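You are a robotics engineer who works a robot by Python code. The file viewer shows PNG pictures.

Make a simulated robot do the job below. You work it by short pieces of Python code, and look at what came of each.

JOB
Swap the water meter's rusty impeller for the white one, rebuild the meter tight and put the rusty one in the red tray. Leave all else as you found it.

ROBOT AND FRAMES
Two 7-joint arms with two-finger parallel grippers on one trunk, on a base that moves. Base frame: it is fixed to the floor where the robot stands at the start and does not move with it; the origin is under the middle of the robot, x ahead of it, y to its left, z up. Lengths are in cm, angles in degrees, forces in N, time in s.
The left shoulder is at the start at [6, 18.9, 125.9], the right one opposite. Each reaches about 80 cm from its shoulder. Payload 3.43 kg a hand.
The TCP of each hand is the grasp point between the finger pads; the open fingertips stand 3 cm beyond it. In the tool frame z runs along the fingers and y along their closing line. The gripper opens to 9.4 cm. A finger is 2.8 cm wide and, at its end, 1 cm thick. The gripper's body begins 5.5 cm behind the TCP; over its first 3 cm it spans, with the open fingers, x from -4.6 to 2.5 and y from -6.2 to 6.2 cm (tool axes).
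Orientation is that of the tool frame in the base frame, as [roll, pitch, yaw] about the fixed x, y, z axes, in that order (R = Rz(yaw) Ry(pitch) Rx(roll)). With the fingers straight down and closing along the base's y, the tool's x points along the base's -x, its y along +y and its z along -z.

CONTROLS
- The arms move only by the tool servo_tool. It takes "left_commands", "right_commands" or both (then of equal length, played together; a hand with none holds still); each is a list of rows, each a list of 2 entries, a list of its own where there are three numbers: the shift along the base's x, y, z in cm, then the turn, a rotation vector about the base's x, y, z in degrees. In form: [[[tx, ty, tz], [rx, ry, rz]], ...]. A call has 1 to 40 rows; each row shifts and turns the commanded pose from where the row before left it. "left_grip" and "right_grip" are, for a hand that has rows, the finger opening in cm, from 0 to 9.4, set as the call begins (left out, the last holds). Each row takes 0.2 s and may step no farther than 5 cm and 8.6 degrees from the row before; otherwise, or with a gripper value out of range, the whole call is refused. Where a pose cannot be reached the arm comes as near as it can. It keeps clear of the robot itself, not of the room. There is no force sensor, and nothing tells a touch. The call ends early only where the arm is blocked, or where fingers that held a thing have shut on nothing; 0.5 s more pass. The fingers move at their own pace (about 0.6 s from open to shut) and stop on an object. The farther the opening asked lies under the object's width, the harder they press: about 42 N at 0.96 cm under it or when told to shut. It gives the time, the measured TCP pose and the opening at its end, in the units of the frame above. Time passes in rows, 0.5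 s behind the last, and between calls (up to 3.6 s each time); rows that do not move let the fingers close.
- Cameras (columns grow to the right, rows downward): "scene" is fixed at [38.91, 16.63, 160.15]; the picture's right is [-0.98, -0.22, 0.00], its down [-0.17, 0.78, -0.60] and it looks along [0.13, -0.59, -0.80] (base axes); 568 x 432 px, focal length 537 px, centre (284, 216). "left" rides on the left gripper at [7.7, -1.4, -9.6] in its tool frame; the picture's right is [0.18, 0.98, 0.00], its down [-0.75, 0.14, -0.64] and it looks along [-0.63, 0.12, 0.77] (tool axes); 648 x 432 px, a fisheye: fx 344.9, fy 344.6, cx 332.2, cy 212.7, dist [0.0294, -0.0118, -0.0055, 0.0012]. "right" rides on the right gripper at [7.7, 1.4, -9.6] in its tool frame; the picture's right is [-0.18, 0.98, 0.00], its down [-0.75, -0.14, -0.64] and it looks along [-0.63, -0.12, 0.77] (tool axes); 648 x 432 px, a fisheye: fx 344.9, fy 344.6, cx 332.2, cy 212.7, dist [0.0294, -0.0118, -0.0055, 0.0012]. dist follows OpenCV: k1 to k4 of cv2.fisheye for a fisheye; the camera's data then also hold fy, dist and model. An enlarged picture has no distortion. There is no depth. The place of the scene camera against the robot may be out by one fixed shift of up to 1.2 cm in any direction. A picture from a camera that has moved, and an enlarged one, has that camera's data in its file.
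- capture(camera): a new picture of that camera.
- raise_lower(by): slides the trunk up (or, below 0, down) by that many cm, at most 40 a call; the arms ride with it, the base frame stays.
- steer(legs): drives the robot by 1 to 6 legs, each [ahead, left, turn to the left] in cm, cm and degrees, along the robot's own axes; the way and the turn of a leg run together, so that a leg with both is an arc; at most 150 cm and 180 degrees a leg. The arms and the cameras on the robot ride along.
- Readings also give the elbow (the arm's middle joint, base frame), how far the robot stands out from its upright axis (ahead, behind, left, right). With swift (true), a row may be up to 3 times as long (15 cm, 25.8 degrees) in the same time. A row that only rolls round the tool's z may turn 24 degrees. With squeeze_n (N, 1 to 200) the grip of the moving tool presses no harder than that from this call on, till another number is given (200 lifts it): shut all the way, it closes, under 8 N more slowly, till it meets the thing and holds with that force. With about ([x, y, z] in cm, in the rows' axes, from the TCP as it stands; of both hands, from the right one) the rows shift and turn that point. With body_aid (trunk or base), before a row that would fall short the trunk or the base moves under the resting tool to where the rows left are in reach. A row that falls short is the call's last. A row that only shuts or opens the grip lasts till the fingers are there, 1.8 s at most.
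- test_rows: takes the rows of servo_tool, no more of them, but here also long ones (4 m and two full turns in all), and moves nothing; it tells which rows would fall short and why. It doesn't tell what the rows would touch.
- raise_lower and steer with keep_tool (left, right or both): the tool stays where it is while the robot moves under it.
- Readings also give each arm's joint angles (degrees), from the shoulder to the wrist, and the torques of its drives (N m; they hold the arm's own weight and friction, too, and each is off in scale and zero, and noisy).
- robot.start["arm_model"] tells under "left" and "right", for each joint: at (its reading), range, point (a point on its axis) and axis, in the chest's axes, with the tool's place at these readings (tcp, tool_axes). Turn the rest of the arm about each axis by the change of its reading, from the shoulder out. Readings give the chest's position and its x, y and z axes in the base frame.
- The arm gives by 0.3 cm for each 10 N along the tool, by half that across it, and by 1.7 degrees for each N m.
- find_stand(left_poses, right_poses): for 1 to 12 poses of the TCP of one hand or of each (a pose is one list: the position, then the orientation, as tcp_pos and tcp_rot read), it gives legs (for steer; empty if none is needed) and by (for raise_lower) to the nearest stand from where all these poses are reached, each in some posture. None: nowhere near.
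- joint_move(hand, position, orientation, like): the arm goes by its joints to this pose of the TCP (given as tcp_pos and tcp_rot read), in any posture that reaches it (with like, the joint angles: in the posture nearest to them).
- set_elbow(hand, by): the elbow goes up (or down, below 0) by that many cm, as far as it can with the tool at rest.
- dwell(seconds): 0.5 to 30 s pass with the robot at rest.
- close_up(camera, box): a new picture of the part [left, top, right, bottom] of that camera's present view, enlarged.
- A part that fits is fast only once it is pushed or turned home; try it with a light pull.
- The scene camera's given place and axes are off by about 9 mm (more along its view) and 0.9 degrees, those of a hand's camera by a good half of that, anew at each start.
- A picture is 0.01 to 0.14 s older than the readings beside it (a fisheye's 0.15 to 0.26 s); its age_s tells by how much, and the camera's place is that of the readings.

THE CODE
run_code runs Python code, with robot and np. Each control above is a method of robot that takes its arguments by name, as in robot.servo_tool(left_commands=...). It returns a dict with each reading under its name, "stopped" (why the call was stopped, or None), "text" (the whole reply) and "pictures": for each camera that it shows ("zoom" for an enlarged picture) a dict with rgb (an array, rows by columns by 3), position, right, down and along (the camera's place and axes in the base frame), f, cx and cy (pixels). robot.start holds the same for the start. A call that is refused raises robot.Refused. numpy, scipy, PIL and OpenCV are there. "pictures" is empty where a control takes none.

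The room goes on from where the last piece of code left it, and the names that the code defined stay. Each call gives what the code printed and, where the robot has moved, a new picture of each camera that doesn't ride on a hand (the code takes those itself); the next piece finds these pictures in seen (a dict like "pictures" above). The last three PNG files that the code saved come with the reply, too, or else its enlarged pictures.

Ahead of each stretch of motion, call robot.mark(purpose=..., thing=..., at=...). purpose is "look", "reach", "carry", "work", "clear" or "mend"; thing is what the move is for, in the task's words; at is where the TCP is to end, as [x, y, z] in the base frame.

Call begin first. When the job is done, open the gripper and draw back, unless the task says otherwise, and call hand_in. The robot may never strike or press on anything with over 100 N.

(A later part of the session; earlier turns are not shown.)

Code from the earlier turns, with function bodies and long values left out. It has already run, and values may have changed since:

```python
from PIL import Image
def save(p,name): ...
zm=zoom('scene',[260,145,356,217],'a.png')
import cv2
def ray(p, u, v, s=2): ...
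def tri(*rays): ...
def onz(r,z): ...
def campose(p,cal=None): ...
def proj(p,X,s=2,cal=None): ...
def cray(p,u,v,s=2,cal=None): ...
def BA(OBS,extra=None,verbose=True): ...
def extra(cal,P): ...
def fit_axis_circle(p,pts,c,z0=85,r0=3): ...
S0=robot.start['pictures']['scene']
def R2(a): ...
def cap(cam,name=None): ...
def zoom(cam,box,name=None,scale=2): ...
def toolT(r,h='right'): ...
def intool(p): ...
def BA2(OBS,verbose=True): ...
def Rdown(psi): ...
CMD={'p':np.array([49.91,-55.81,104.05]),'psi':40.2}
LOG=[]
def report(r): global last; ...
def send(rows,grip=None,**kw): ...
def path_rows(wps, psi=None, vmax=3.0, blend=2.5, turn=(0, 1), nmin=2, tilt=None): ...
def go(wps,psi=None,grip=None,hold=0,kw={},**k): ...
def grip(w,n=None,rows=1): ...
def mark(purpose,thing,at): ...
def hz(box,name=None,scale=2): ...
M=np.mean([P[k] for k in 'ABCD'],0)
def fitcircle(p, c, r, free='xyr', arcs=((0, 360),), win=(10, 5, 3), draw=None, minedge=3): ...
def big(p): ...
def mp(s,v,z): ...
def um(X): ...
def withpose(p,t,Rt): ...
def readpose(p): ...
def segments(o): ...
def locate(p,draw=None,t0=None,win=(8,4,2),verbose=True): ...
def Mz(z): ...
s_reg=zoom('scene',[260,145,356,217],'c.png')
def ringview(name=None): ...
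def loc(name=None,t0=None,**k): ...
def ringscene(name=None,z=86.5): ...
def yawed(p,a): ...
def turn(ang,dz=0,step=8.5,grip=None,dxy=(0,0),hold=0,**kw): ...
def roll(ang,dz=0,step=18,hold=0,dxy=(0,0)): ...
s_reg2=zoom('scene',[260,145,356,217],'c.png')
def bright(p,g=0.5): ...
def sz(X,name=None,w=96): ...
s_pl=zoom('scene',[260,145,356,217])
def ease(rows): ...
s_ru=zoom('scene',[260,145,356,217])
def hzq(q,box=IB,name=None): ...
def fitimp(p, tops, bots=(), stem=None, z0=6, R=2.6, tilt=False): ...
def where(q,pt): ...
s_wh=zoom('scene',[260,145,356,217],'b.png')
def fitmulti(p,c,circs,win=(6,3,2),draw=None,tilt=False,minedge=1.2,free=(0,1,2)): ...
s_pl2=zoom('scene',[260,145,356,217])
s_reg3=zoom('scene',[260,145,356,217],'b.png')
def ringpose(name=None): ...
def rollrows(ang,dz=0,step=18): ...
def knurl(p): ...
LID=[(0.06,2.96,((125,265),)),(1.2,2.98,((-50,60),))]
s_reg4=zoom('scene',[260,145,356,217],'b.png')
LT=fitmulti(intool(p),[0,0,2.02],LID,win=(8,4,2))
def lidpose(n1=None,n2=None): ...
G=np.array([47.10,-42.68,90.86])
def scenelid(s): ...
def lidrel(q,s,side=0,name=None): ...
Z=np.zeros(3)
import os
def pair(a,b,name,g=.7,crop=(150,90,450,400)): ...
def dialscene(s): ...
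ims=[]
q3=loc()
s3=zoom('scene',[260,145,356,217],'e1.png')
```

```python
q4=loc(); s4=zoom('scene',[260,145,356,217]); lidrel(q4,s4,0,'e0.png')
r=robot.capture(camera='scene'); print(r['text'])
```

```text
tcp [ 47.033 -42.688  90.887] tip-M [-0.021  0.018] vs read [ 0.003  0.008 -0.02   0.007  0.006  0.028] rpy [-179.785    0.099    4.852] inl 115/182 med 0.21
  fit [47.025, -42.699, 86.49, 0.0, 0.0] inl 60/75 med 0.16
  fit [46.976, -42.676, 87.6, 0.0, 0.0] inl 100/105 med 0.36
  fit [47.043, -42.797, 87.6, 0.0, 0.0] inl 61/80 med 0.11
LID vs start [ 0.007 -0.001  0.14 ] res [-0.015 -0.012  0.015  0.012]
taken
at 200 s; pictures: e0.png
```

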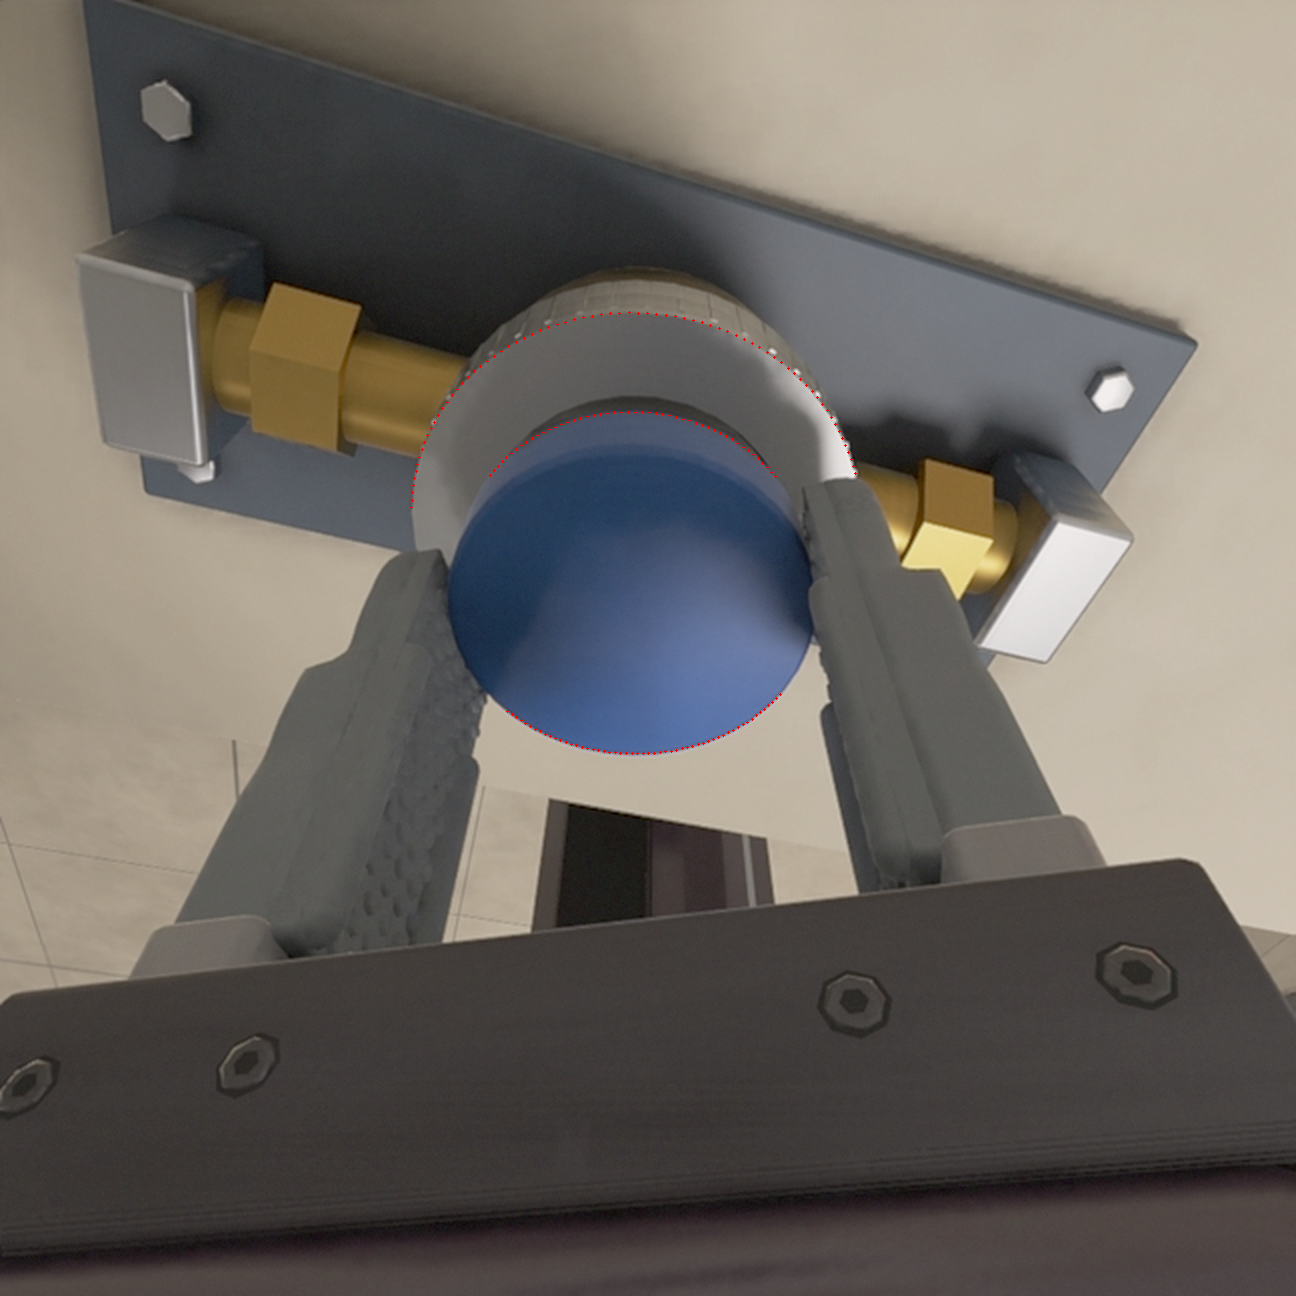

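```python
r=send([(np.array([0,0,.09]),Z),(np.array([0,0,.01]),Z),(Z,Z)])
q5=loc(); s5=zoom('scene',[260,145,356,217],'e1.png'); lidrel(q5,s5,0)
```

```text
t=200.8 cmd=[ 47.07 -42.68  91.16] psi=-175.0 err=[-0.13  0.03 -0.02] rot=[-179.8, 0.0, 4.9] dyaw=-0.1 w=5.82 stop=None
   q=[51.6, 56.1, 6.7, 126.3, -1.5, -9.1, 165.2] tau=[-0.6, -12.45, -5.76, 0.0, -0.04, -0.45, -0.13] trunk=15.9
tcp [ 46.915 -42.737  91.198] tip-M [-0.139 -0.028] vs read [-0.084  0.01   0.059 -0.008  0.019 -0.031] rpy [-179.708    0.105    4.847] inl 132/224 med 0.21
  fit [47.023, -42.705, 86.49, 0.0, 0.0] inl 61/75 med 0.17
  fit [47.136, -42.72, 87.6, 0.0, 0.0] inl 25/105 med 0.81
  fit [47.006, -42.969, 87.6, 0.0, 0.0] inl 60/80 med 0.37
LID vs start [ 0.064 -0.111  0.125] res [-0.108 -0.086  0.108  0.086]
at 201 s; pictures: scene, e1.png
```

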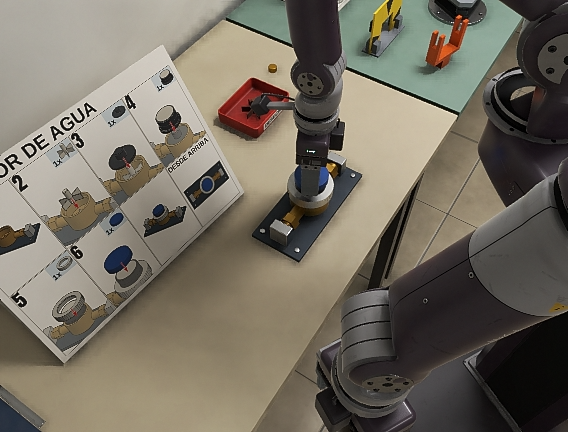

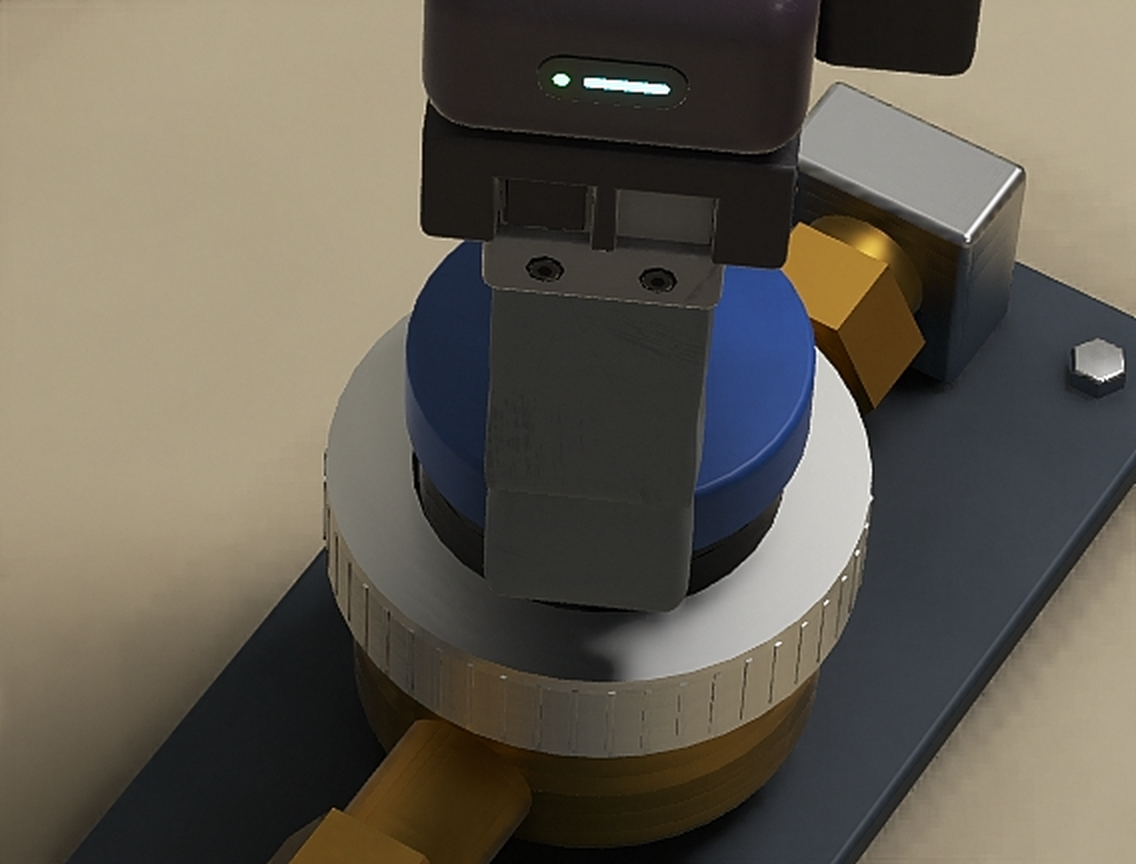

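```python
U=np.array([47.12,-42.68,93.7])
mark('mend','blue lid',U)
r=send(ease(path_rows([U],vmax=1.3)))
q6=loc('c0.png'); s6=zoom('scene',[260,145,356,217],'c1.png')
L6=fitmulti(intool(q6),LT[:3],LID,win=(5,3,2)); print('lid bottom - M',where(q6,L6[:3]+[0,0,1.2])-M*[1,1,0])
```

```text
t=201.9 cmd=[ 47.12 -42.68  93.7 ] psi=-175.0 err=[ 0.06 -0.09 -0.06] rot=[-179.8, 0.0, 4.9] dyaw=-0.1 w=5.82 stop=None
   q=[51.5, 51.4, 5.7, 129.0, -2.2, -6.1, 166.0] tau=[-1.01, -11.9, -5.8, -0.63, -0.08, -0.3, -0.16] trunk=15.9
tcp [ 47.1   -42.763  93.66 ] tip-M [ 0.045 -0.055] vs read [-0.088  0.017 -0.1   -0.021  0.018 -0.063] rpy [-179.734    0.115    4.817] inl 139/224 med 0.19
  fit [0.027, 0.014, 1.931, 0.0, 0.0] inl 89/125 med 0.22
   part vs axis [0.072, -0.066] z 90.53
lid bottom - M [ 0.072 -0.066 90.528]
at 202 s; pictures: scene, c0.png, c1.png
```

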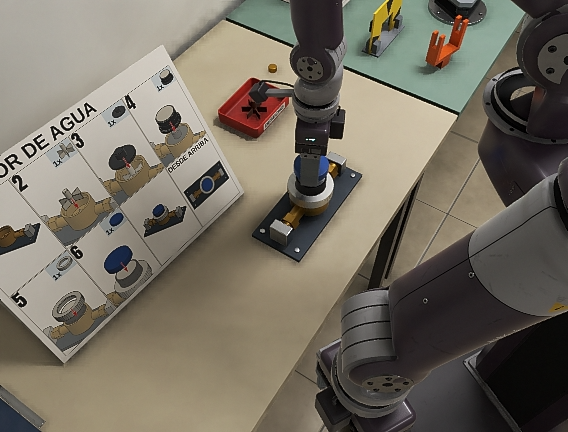

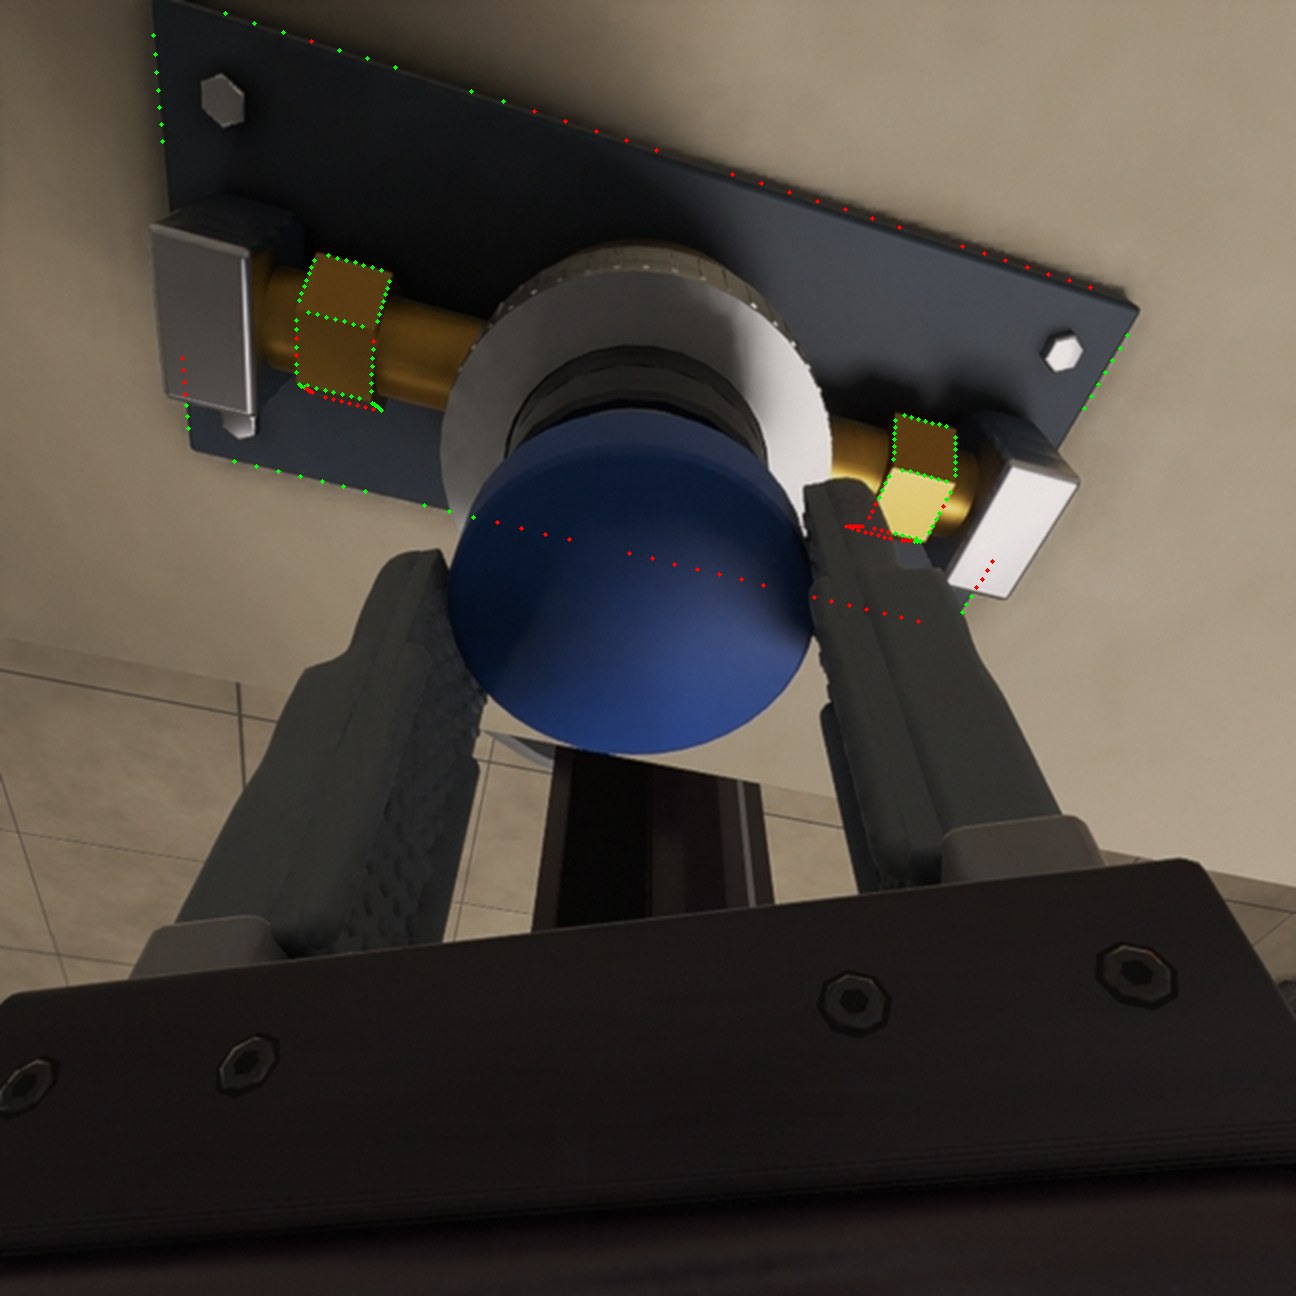

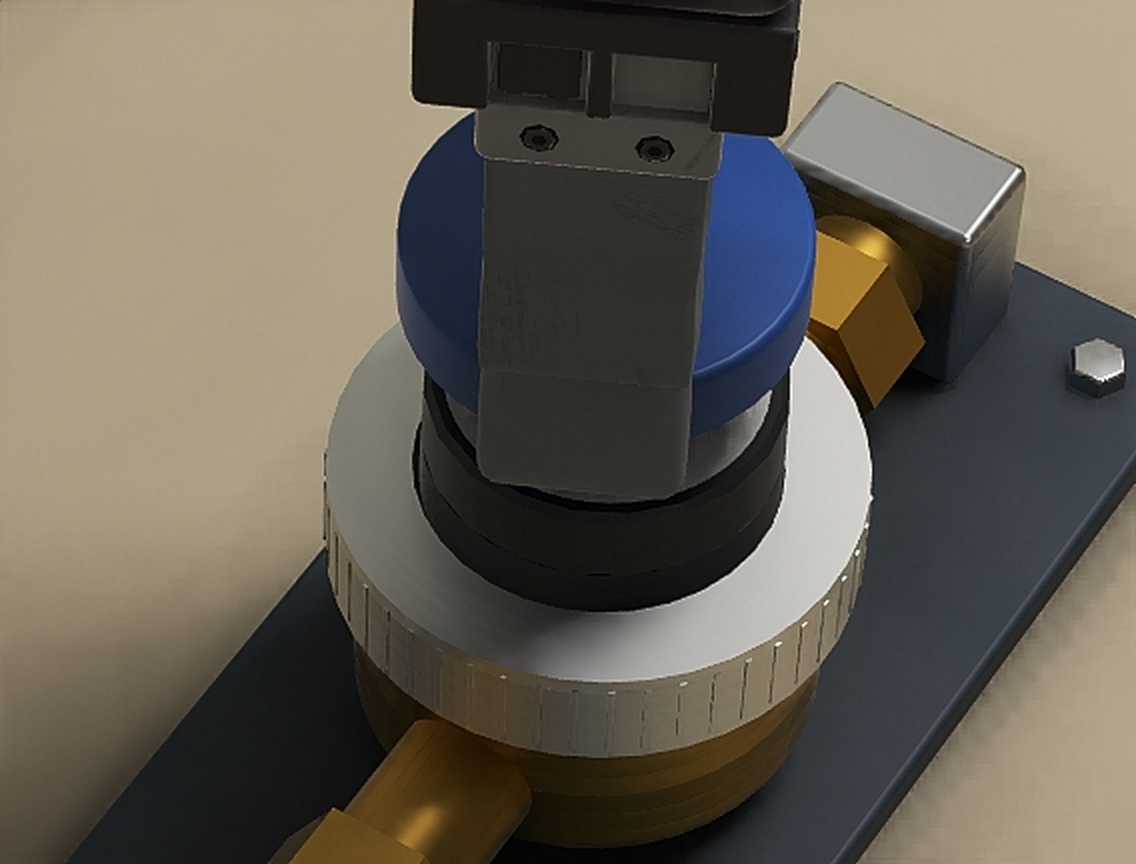

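```python
H=np.array([47.06,-42.65,90.76])
mark('work','blue lid',H)
d=H-CMD['p']
rows=[(np.array([d[0]*.5,d[1]*.5,-.5]),Z),(np.array([d[0]*.5,d[1]*.5,-.9]),Z)]+[(np.array([0,0,-x]),Z) for x in (.7,.55,.42,.3,.2,.03)]+[(Z,Z)]
r=send(rows)
q7=loc(); s7=zoom('scene',[260,145,356,217],'e1.png'); lidrel(q7,s7,0,'e0.png')
```

```text
t=203.8 cmd=[ 47.06 -42.65  90.1 ] psi=-175.0 err=[-0.12 -0.06  0.56] rot=[-179.8, -0.2, 4.9] dyaw=-0.1 w=5.82 stop=None
   q=[51.7, 56.6, 7.4, 125.1, -1.5, -9.3, 165.1] tau=[-0.6, -7.62, -3.6, -1.4, -0.07, -0.88, -0.12] trunk=15.9
tcp [ 46.968 -42.685  90.744] tip-M [-0.077  0.017] vs read [0.061 0.053 0.039 0.013 0.005 0.033] rpy [-179.873   -0.054    4.847] inl 113/182 med 0.22
  fit [47.029, -42.694, 86.49, 0.0, 0.0] inl 58/75 med 0.22
  fit [47.015, -42.639, 87.6, 0.0, 0.0] inl 57/105 med 0.47
  fit [46.974, -42.659, 87.6, 0.0, 0.0] inl 58/80 med 0.25
LID vs start [-0.043  0.04   0.015] res [-0.02  -0.016  0.02   0.016]
at 204 s; pictures: scene, e1.png, e0.png
```

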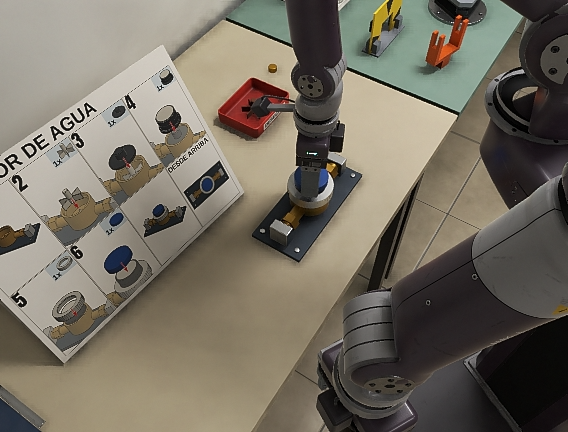

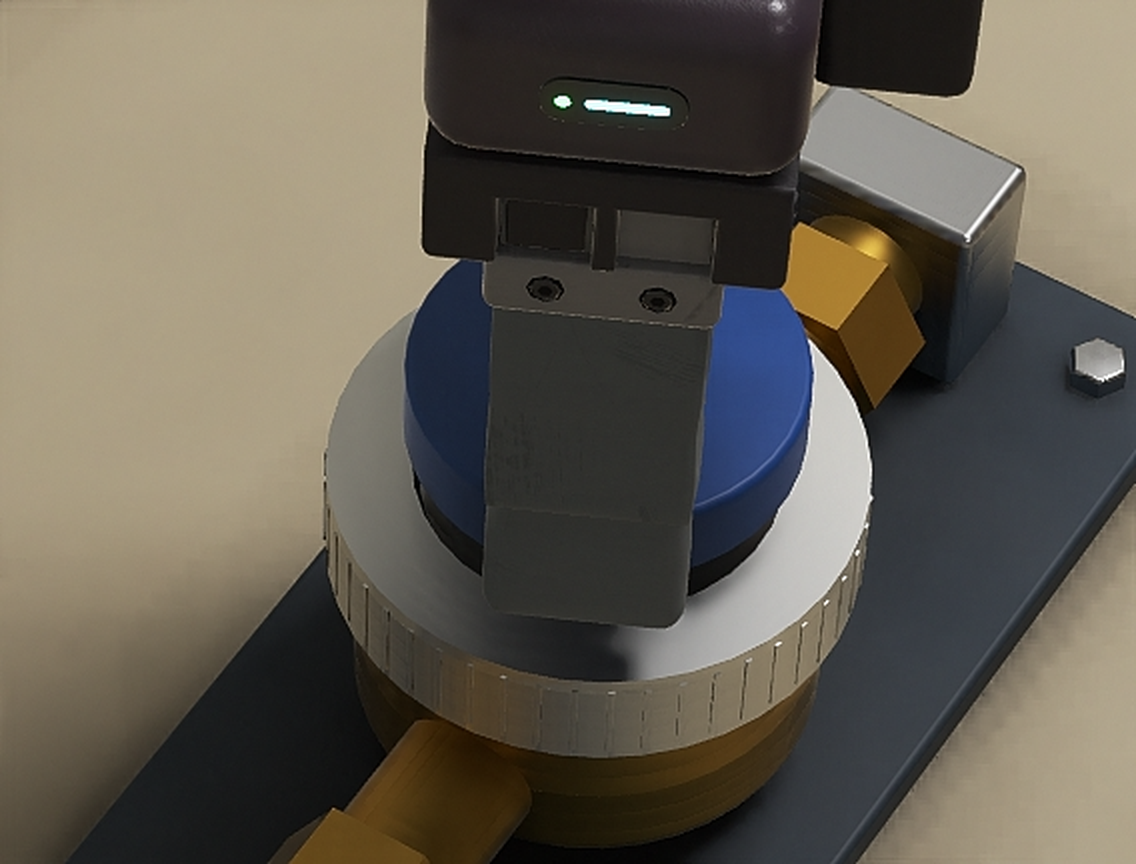

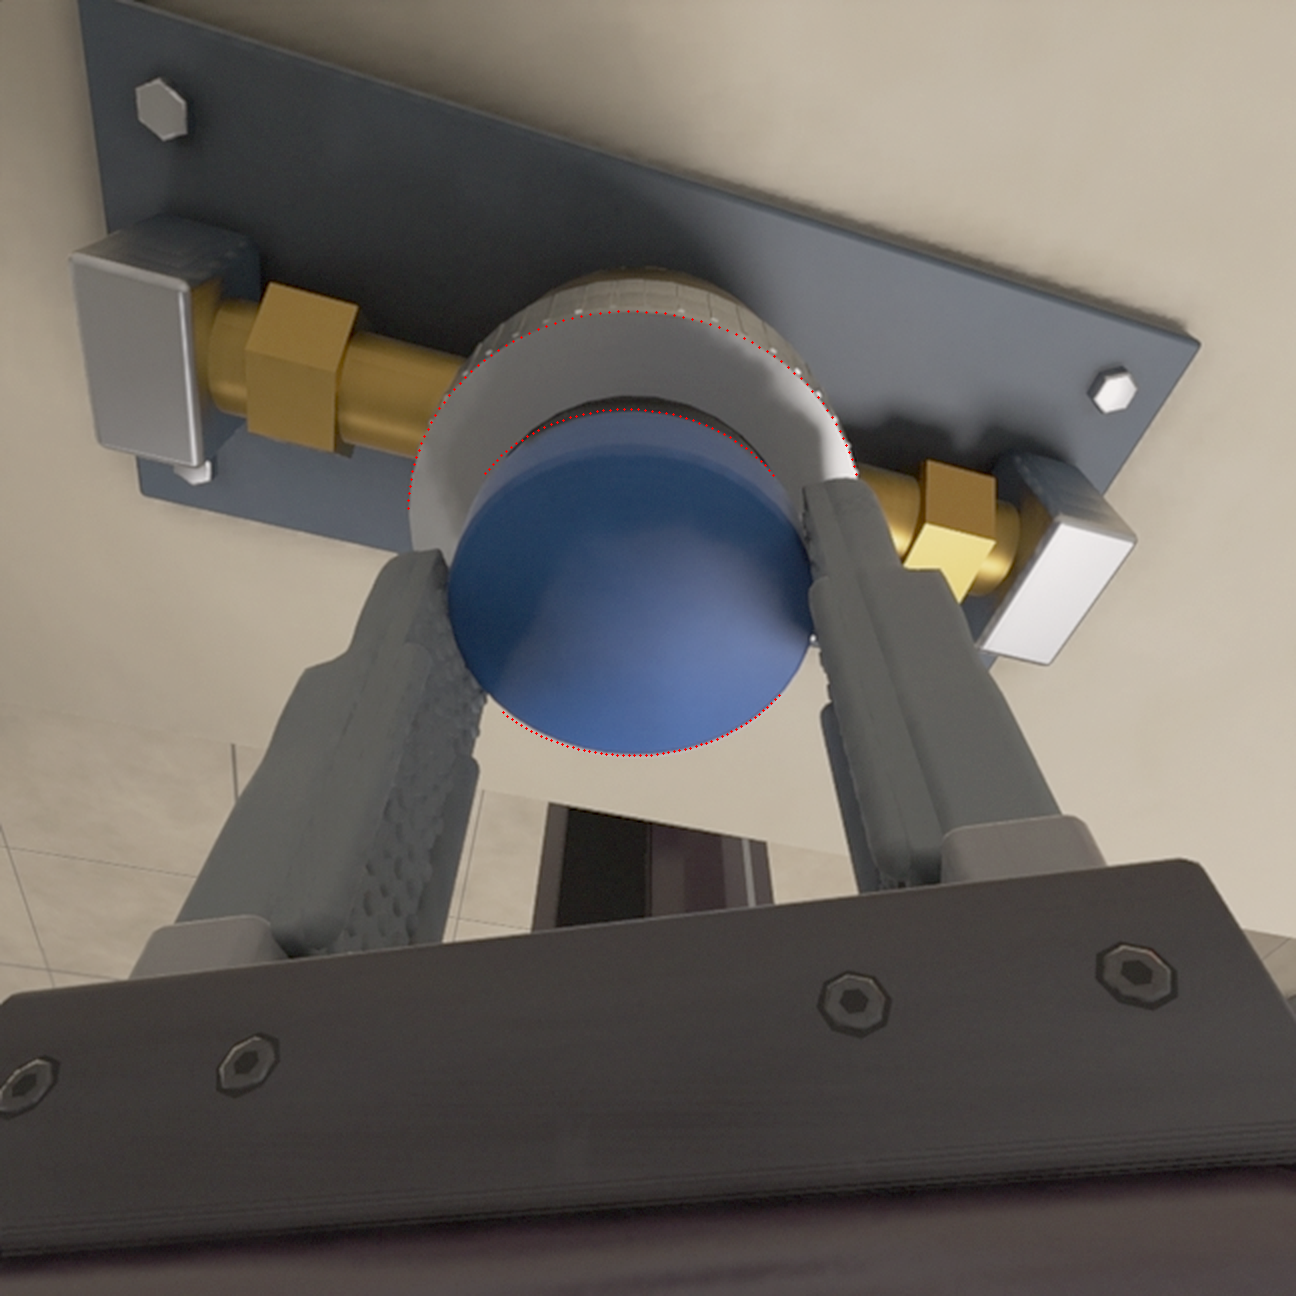

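```python
mark('clear','blue lid',[47.06,-42.65,90.62])
r=send([(np.array([0,0,.3]),Z),(np.array([0,0,.2]),Z),(np.array([0,0,.02]),Z)],9.4)
q8=loc(); s8=zoom('scene',[260,145,356,217],'e1.png'); lidrel(q8,s8,0,'e0.png')
```

```text
t=204.9 cmd=[ 47.06 -42.65  90.62] psi=-175.0 err=[-0.2  -0.01  0.01] rot=[-179.8, -0.1, 4.9] dyaw=-0.1 w=9.39 stop=None
   q=[51.5, 56.4, 7.7, 125.4, -1.3, -9.7, 165.1] tau=[-1.25, -12.43, -5.63, -0.45, -0.03, -0.27, -0.17] trunk=15.9
tcp [ 46.867 -42.61   90.627] tip-M [-0.186  0.096] vs read [ 0.029  0.012 -0.023 -0.029  0.03  -0.035] rpy [-179.787    0.067    4.951] inl 117/224 med 0.27
  fit [47.039, -42.712, 86.49, 0.0, 0.0] inl 52/75 med 0.21
  fit [47.009, -42.672, 87.6, 0.0, 0.0] inl 64/105 med 0.50
  fit [46.975, -42.665, 87.6, 0.0, 0.0] inl 60/80 med 0.22
LID vs start [-0.05   0.031  0.019] res [-0.013 -0.011  0.013  0.011]
at 205 s; pictures: scene, e1.png, e0.png
```

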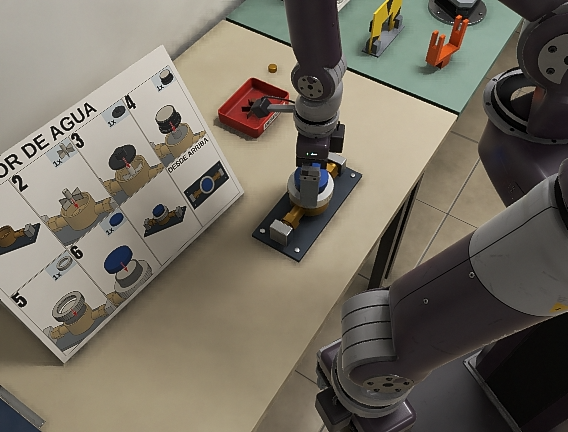

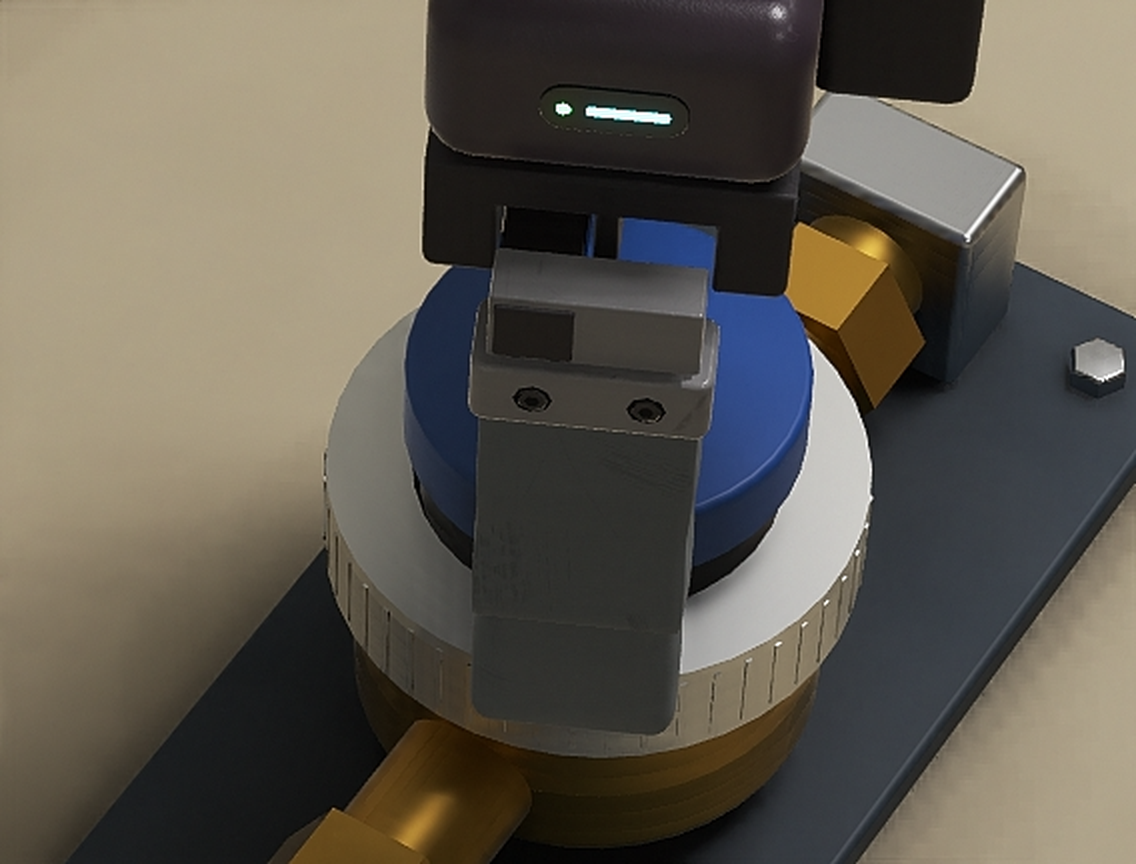

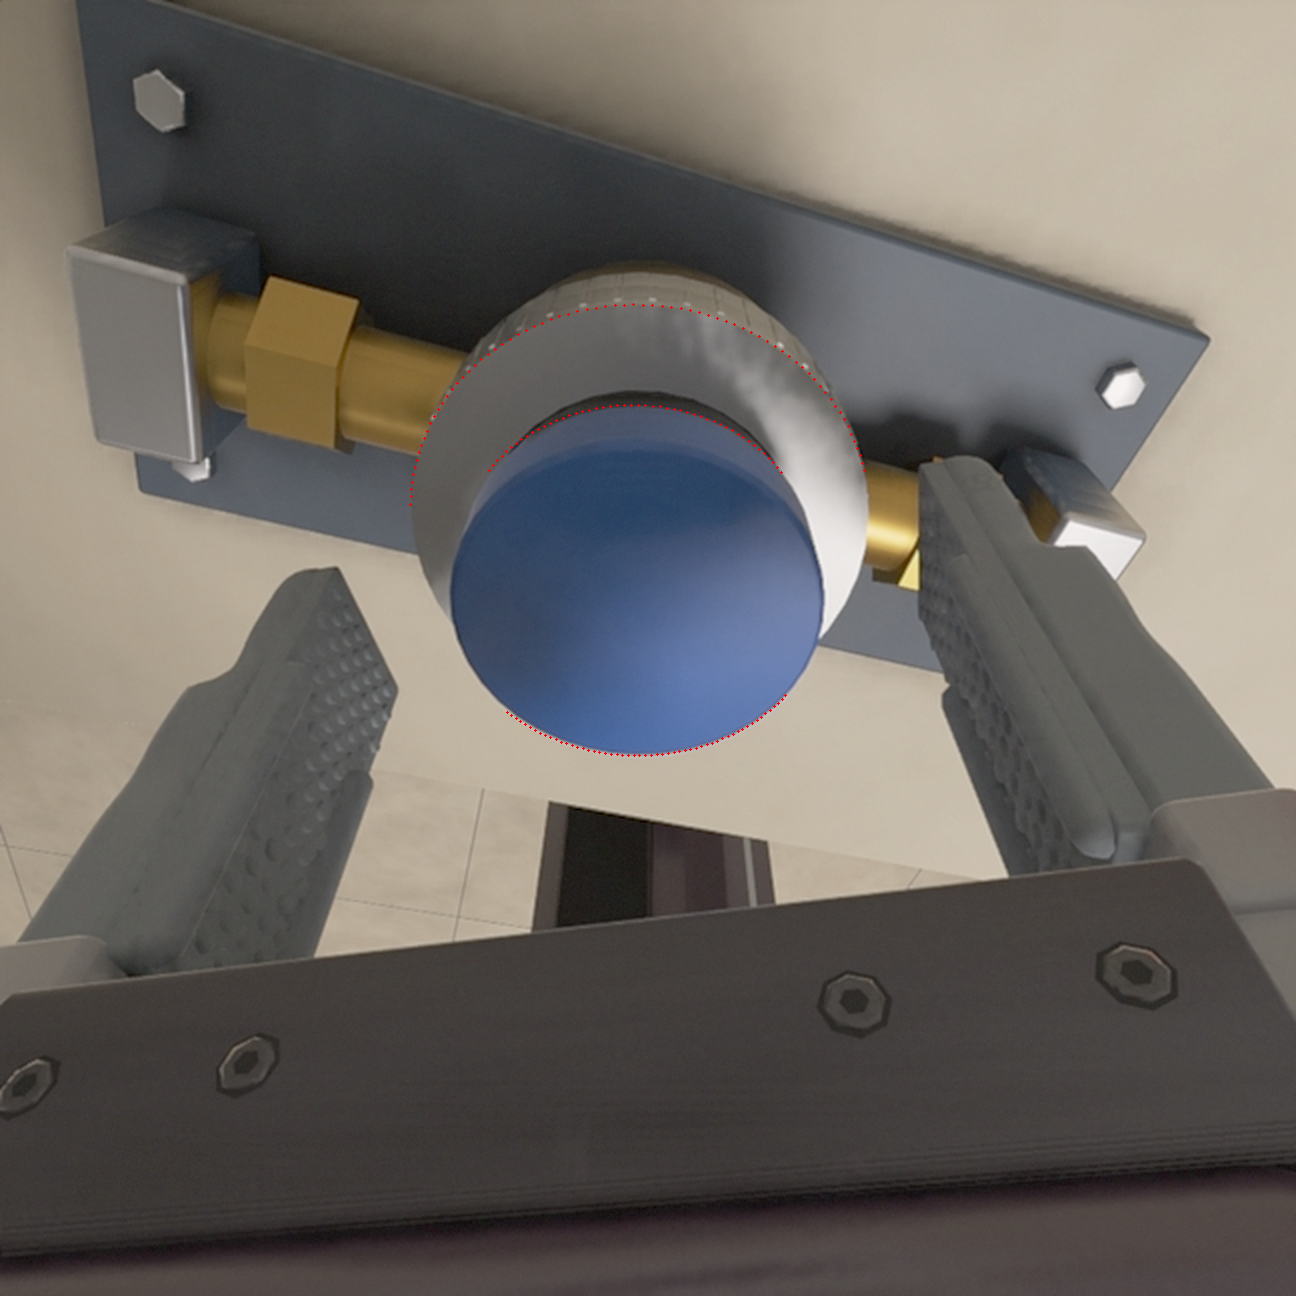

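```python
E=np.array([44,-54,104.])
mark('clear','water meter',E)
r=send(ease(path_rows([[CMD['p'][0],CMD['p'][1],95.5],E],vmax=3.5)))
sg=zoom('scene',[260,145,356,217],'k0.png')
for nm,s in [('start',zm),('now',sg)]:
    print(nm,'ring',fitcircle(s,Mz(86.49),4.03,'xy',((10,190),),win=(6,3,2))[0],'lid top',fitcircle(s,Mz(88.76),2.95,'xy',((190,370),),win=(6,3,2))[0],'lid bot',fitcircle(s,Mz(87.57),2.98,'xy',((20,175),),win=(6,3,2))[0])
pf=robot.capture(camera='right')['pictures']['right']; pf['cam']='right'
u=proj(pf,Mz(87.3),1); pe=hz([u[0]-75,u[1]-75,u[0]+75,u[1]+75]) if min(u)>75 else hz([max(0,u[0]-75),max(0,u[1]-75),max(0,u[0]-75)+150,max(0,u[1]-75)+150])
d=big(pe)
rg=fitcircle(pe,Mz(86.49),4.04,'xyr',((-5,70),(175,355)),win=(12,6,3,2),draw=d); off=rg[0][:3]-Mz(86.49)
a=fitcircle(pe,Mz(88.76)+off,2.98,'xyr',((10,195),),win=(8,4,2),draw=d); b=fitcircle(pe,Mz(87.57)+off,2.99,'xyr',((205,365),),win=(5,3,2),draw=d)
print(rg,a,b); print('lid - ring',(a[0]-rg[0])[:2],(b[0]-rg[0])[:2])
Image.fromarray(d).save('k1.png')
S2=robot.capture(camera='scene')['pictures']['scene']
Image.fromarray(np.hstack([np.asarray(S0['rgb']),np.asarray(S2['rgb'])]).astype(np.uint8)).resize((1704,648),Image.LANCZOS).save('k2.png')
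```

```text
t=207.1 cmd=[ 44. -54. 104.] psi=-175.0 err=[-0.05  0.01 -0.11] rot=[-179.8, 0.2, 4.9] dyaw=-0.1 w=9.39 stop=None
   q=[74.3, 34.3, -0.5, 134.2, -0.3, 12.2, 141.2] tau=[-0.76, -10.25, -6.49, -2.71, -0.09, -0.23, -0.14] trunk=15.9
start ring [ 47.039 -42.693  86.49    4.03 ] lid top [ 47.04  -42.712  88.76    2.95 ] lid bot [ 47.041 -42.699  87.57    2.98 ]
now ring [ 47.038 -42.694  86.49    4.03 ] lid top [ 46.976 -42.703  88.76    2.95 ] lid bot [ 46.982 -42.688  87.57    2.98 ]
(array([ 47.106, -42.785,  86.49 ,   4.027]), 'inl 112/128 med 0.18') (array([ 47.044, -42.772,  88.76 ,   2.948]), 'inl 91/93 med 0.18') (array([ 47.05 , -42.79 ,  87.57 ,   2.957]), 'inl 71/80 med 0.18')
lid - ring [-0.062  0.013] [-0.056 -0.005]
at 207 s; pictures: scene, k0.png, k1.png, k2.png
```

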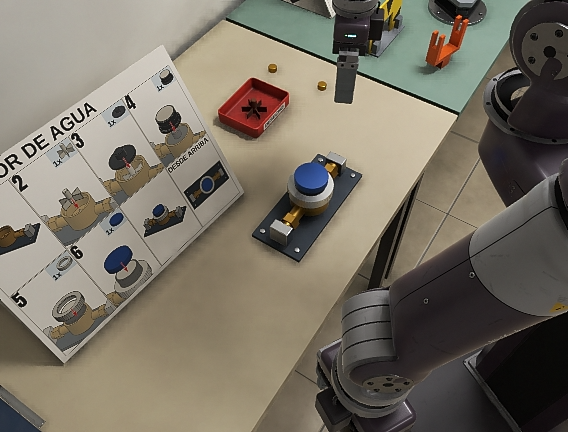

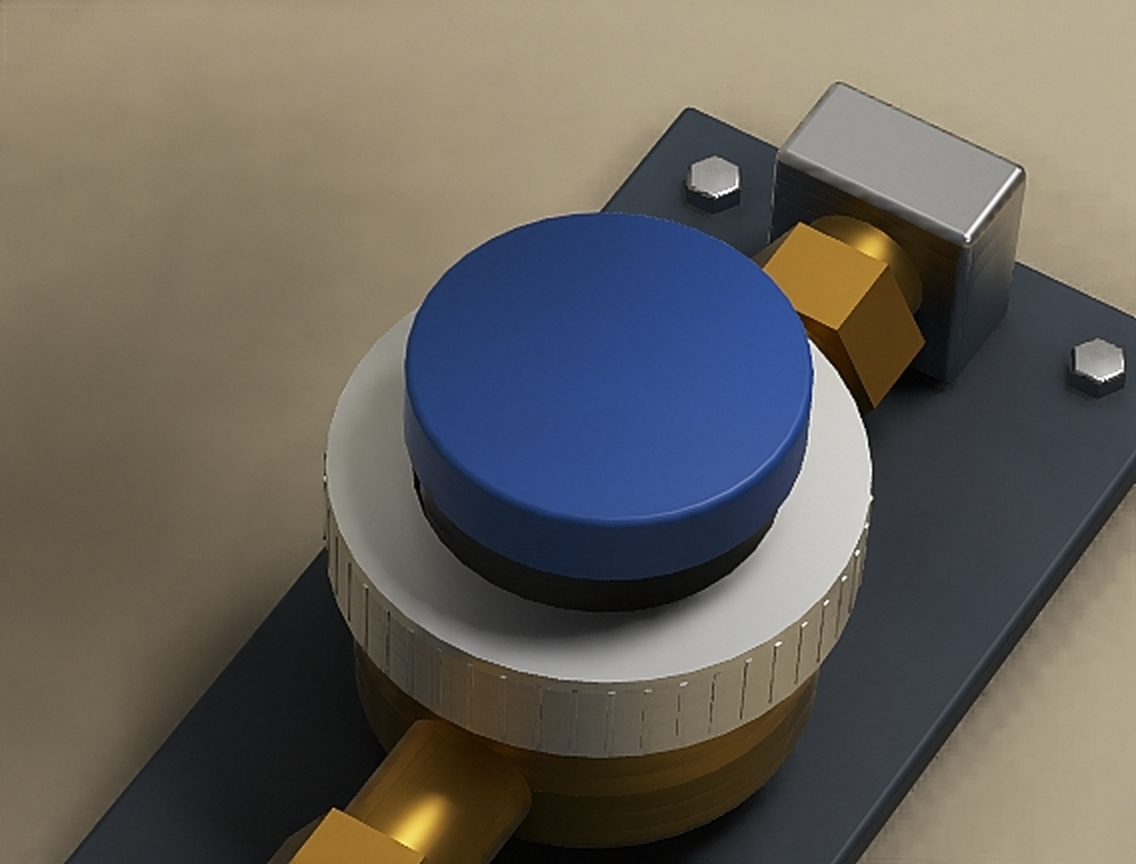

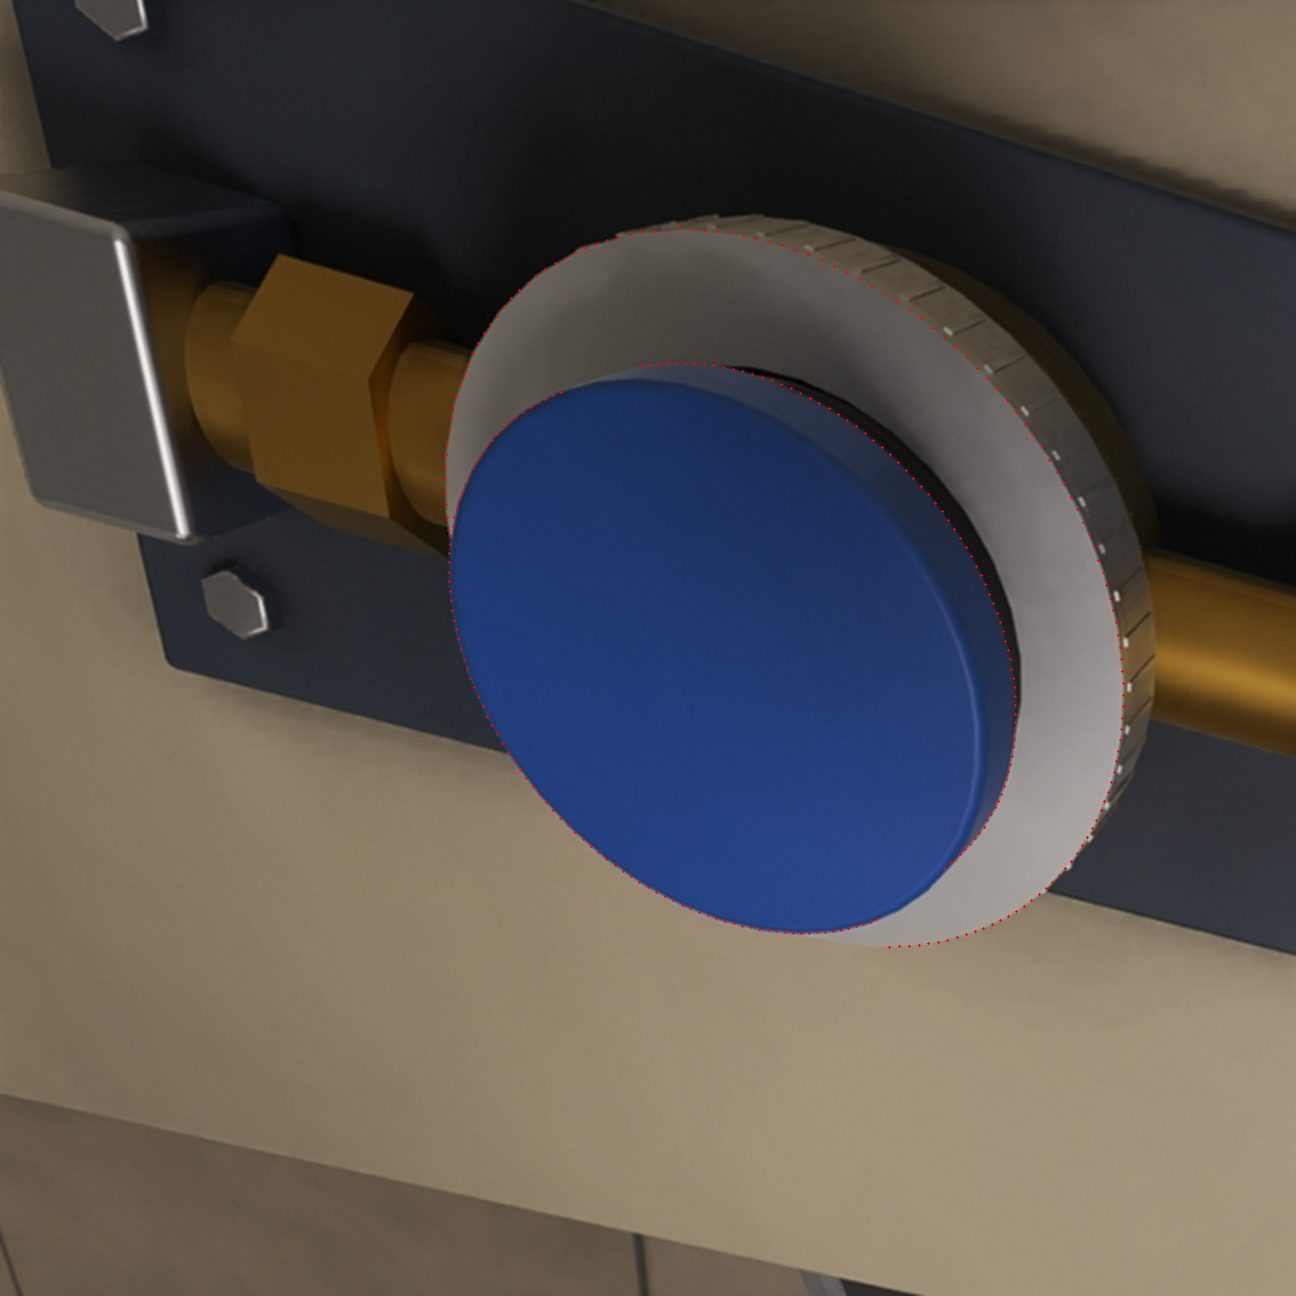

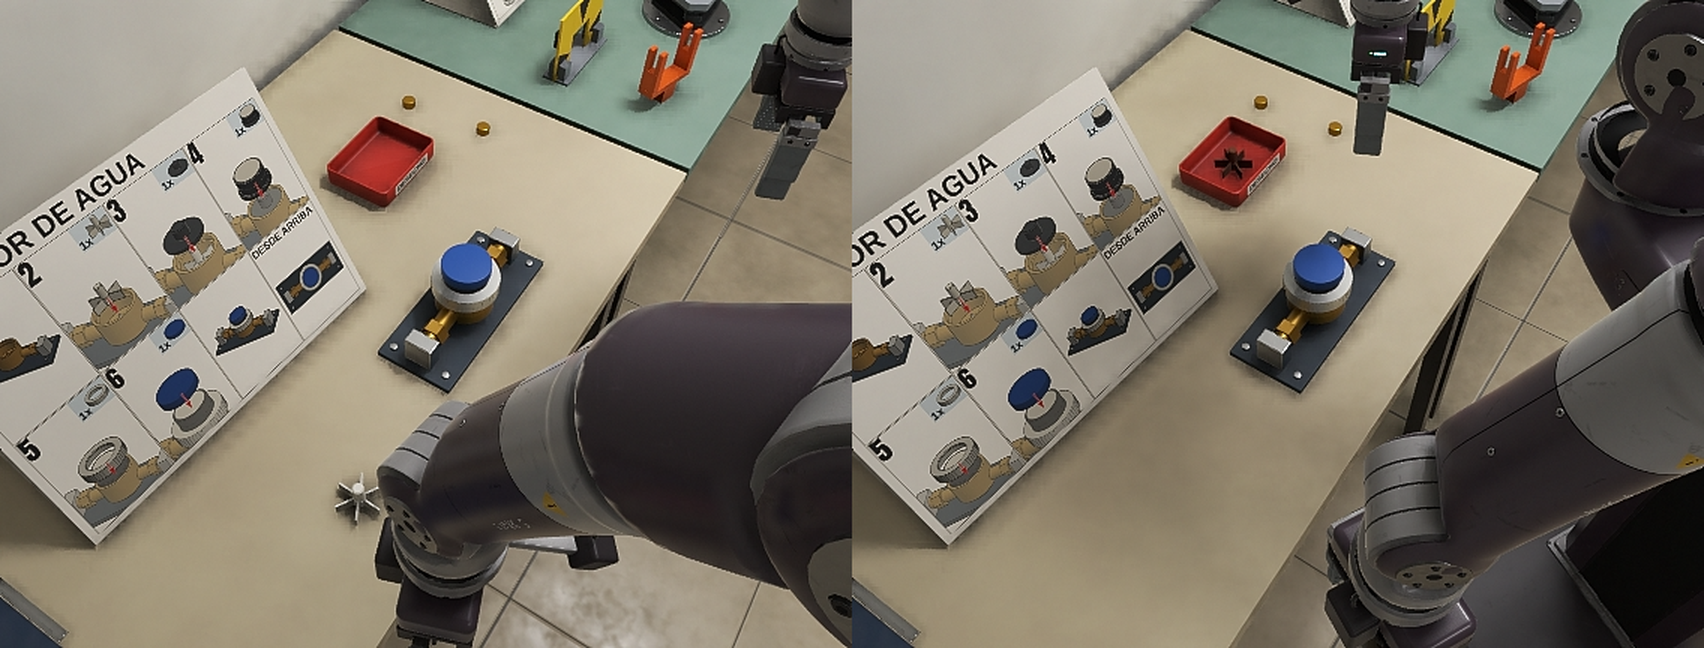

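```python
for i in list(range(36,40))+list(range(45,53)):
    c,ps,r=LOG[i]
    print(i,r['time_s'],c.round(2),round(ps,1),'tcp',r['right_tcp_pos'],'w',r['right_width'],'tau',r['right_joint torques'])
for k in ['s_ru','s_wh']:
    v=globals()[k]; print(k,v['rgb'].shape,v['f'],v['cx'],v['cy'])
pair(s_ru,s_wh,'m0.png')
```

```text
36 85.3 [ 47.05 -42.69  90.4 ] 0.0 tcp [46.99, -42.73, 90.44] w 3.15 tau [-1.33, -11.6, -6.18, -1.29, 0.04, -0.29, -0.17]
37 86.7 [ 47.05 -42.69  88.3 ] 0.0 tcp [46.85, -42.71, 88.06] w 2.35 tau [-1.03, -11.38, -6.27, -0.59, 0.0, -0.17, -0.16]
38 88.3 [ 47.05 -42.69  88.3 ] 0.0 tcp [46.89, -42.73, 88.04] w 1.12 tau [0.23, -11.65, -5.53, -0.15, 0.05, -0.15, -0.15]
39 90.0 [ 47.05 -42.69  92.7 ] 0.0 tcp [46.98, -42.73, 92.51] w 1.12 tau [-1.33, -11.79, -6.27, -0.45, -0.07, -0.3, -0.14]
45 103.9 [ 46.93 -42.7   91.31] 0.0 tcp [47.06, -42.71, 91.18] w 1.11 tau [-1.41, -11.34, -6.53, -1.41, -0.05, -0.25, -0.15]
46 105.4 [ 46.8  -42.69  89.43] 0.0 tcp [46.88, -42.66, 89.39] w 1.11 tau [-1.16, -11.37, -6.65, -0.78, 0.08, -0.33, -0.16]
47 106.7 [ 46.83 -42.68  88.06] 0.0 tcp [46.88, -42.76, 88.17] w 1.11 tau [-1.05, -8.97, -4.29, 0.3, 0.02, 0.36, -0.21]
48 107.2 [ 46.9  -42.72  88.18] 0.0 tcp [46.74, -42.73, 88.09] w 2.43 tau [-0.56, -10.72, -6.86, -1.34, -0.09, -0.24, -0.22]
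49 110.0 [ 57.62 -27.5   86.2 ] 0.0 tcp [57.45, -27.36, 86.06] w 2.43 tau [-0.78, -14.83, -8.12, -2.6, 0.03, -0.15, -0.16]
50 111.3 [ 57.84 -27.56  83.96] 0.0 tcp [57.67, -27.57, 83.64] w 3.53 tau [-0.48, -14.98, -7.83, -2.38, -0.05, -0.33, -0.17]
51 113.1 [ 57.84 -27.56  83.96] 0.0 tcp [57.68, -27.58, 83.66] w 2.05 tau [-1.27, -14.81, -7.43, -2.27, -0.05, -0.24, -0.16]
52 116.1 [ 47.21 -42.69  90.86] 0.0 tcp [47.18, -42.63, 90.92] w 2.05 tau [-0.77, -10.87, -6.93, -1.17, 0.09, -0.25, -0.2]
s_ru (432, 568, 3) 3177.5 142.0 423.1
s_wh (432, 568, 3) 3177.5 142.0 423.1
at 207 s; pictures: m0.png
```

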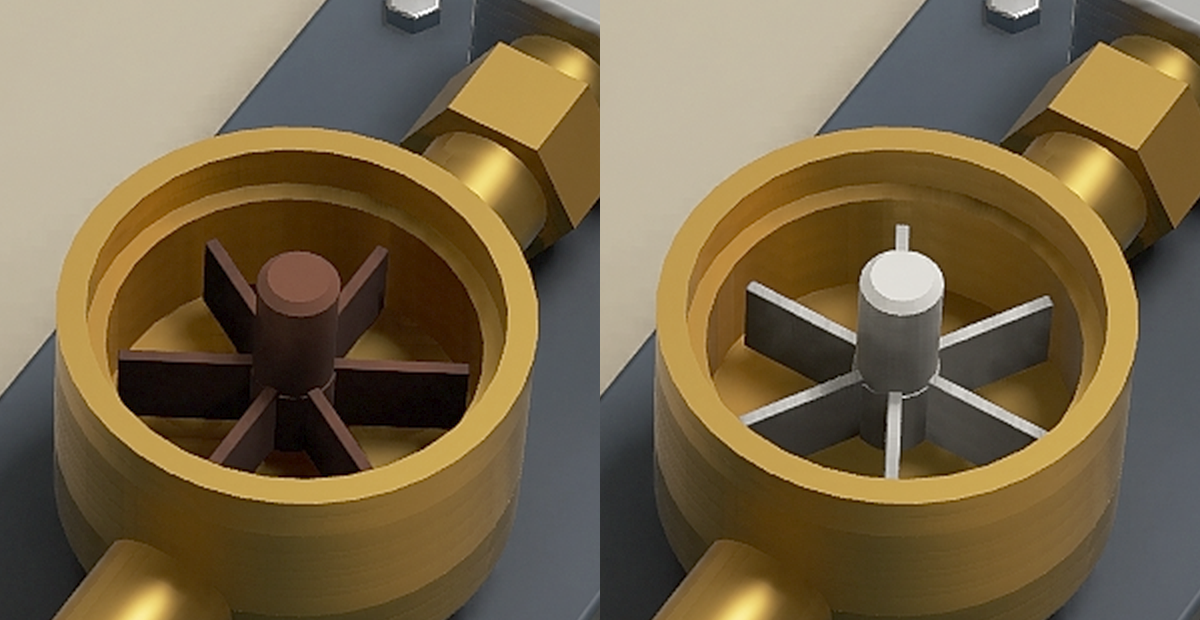

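Request:
hand_in()

```text
Handed in.
```

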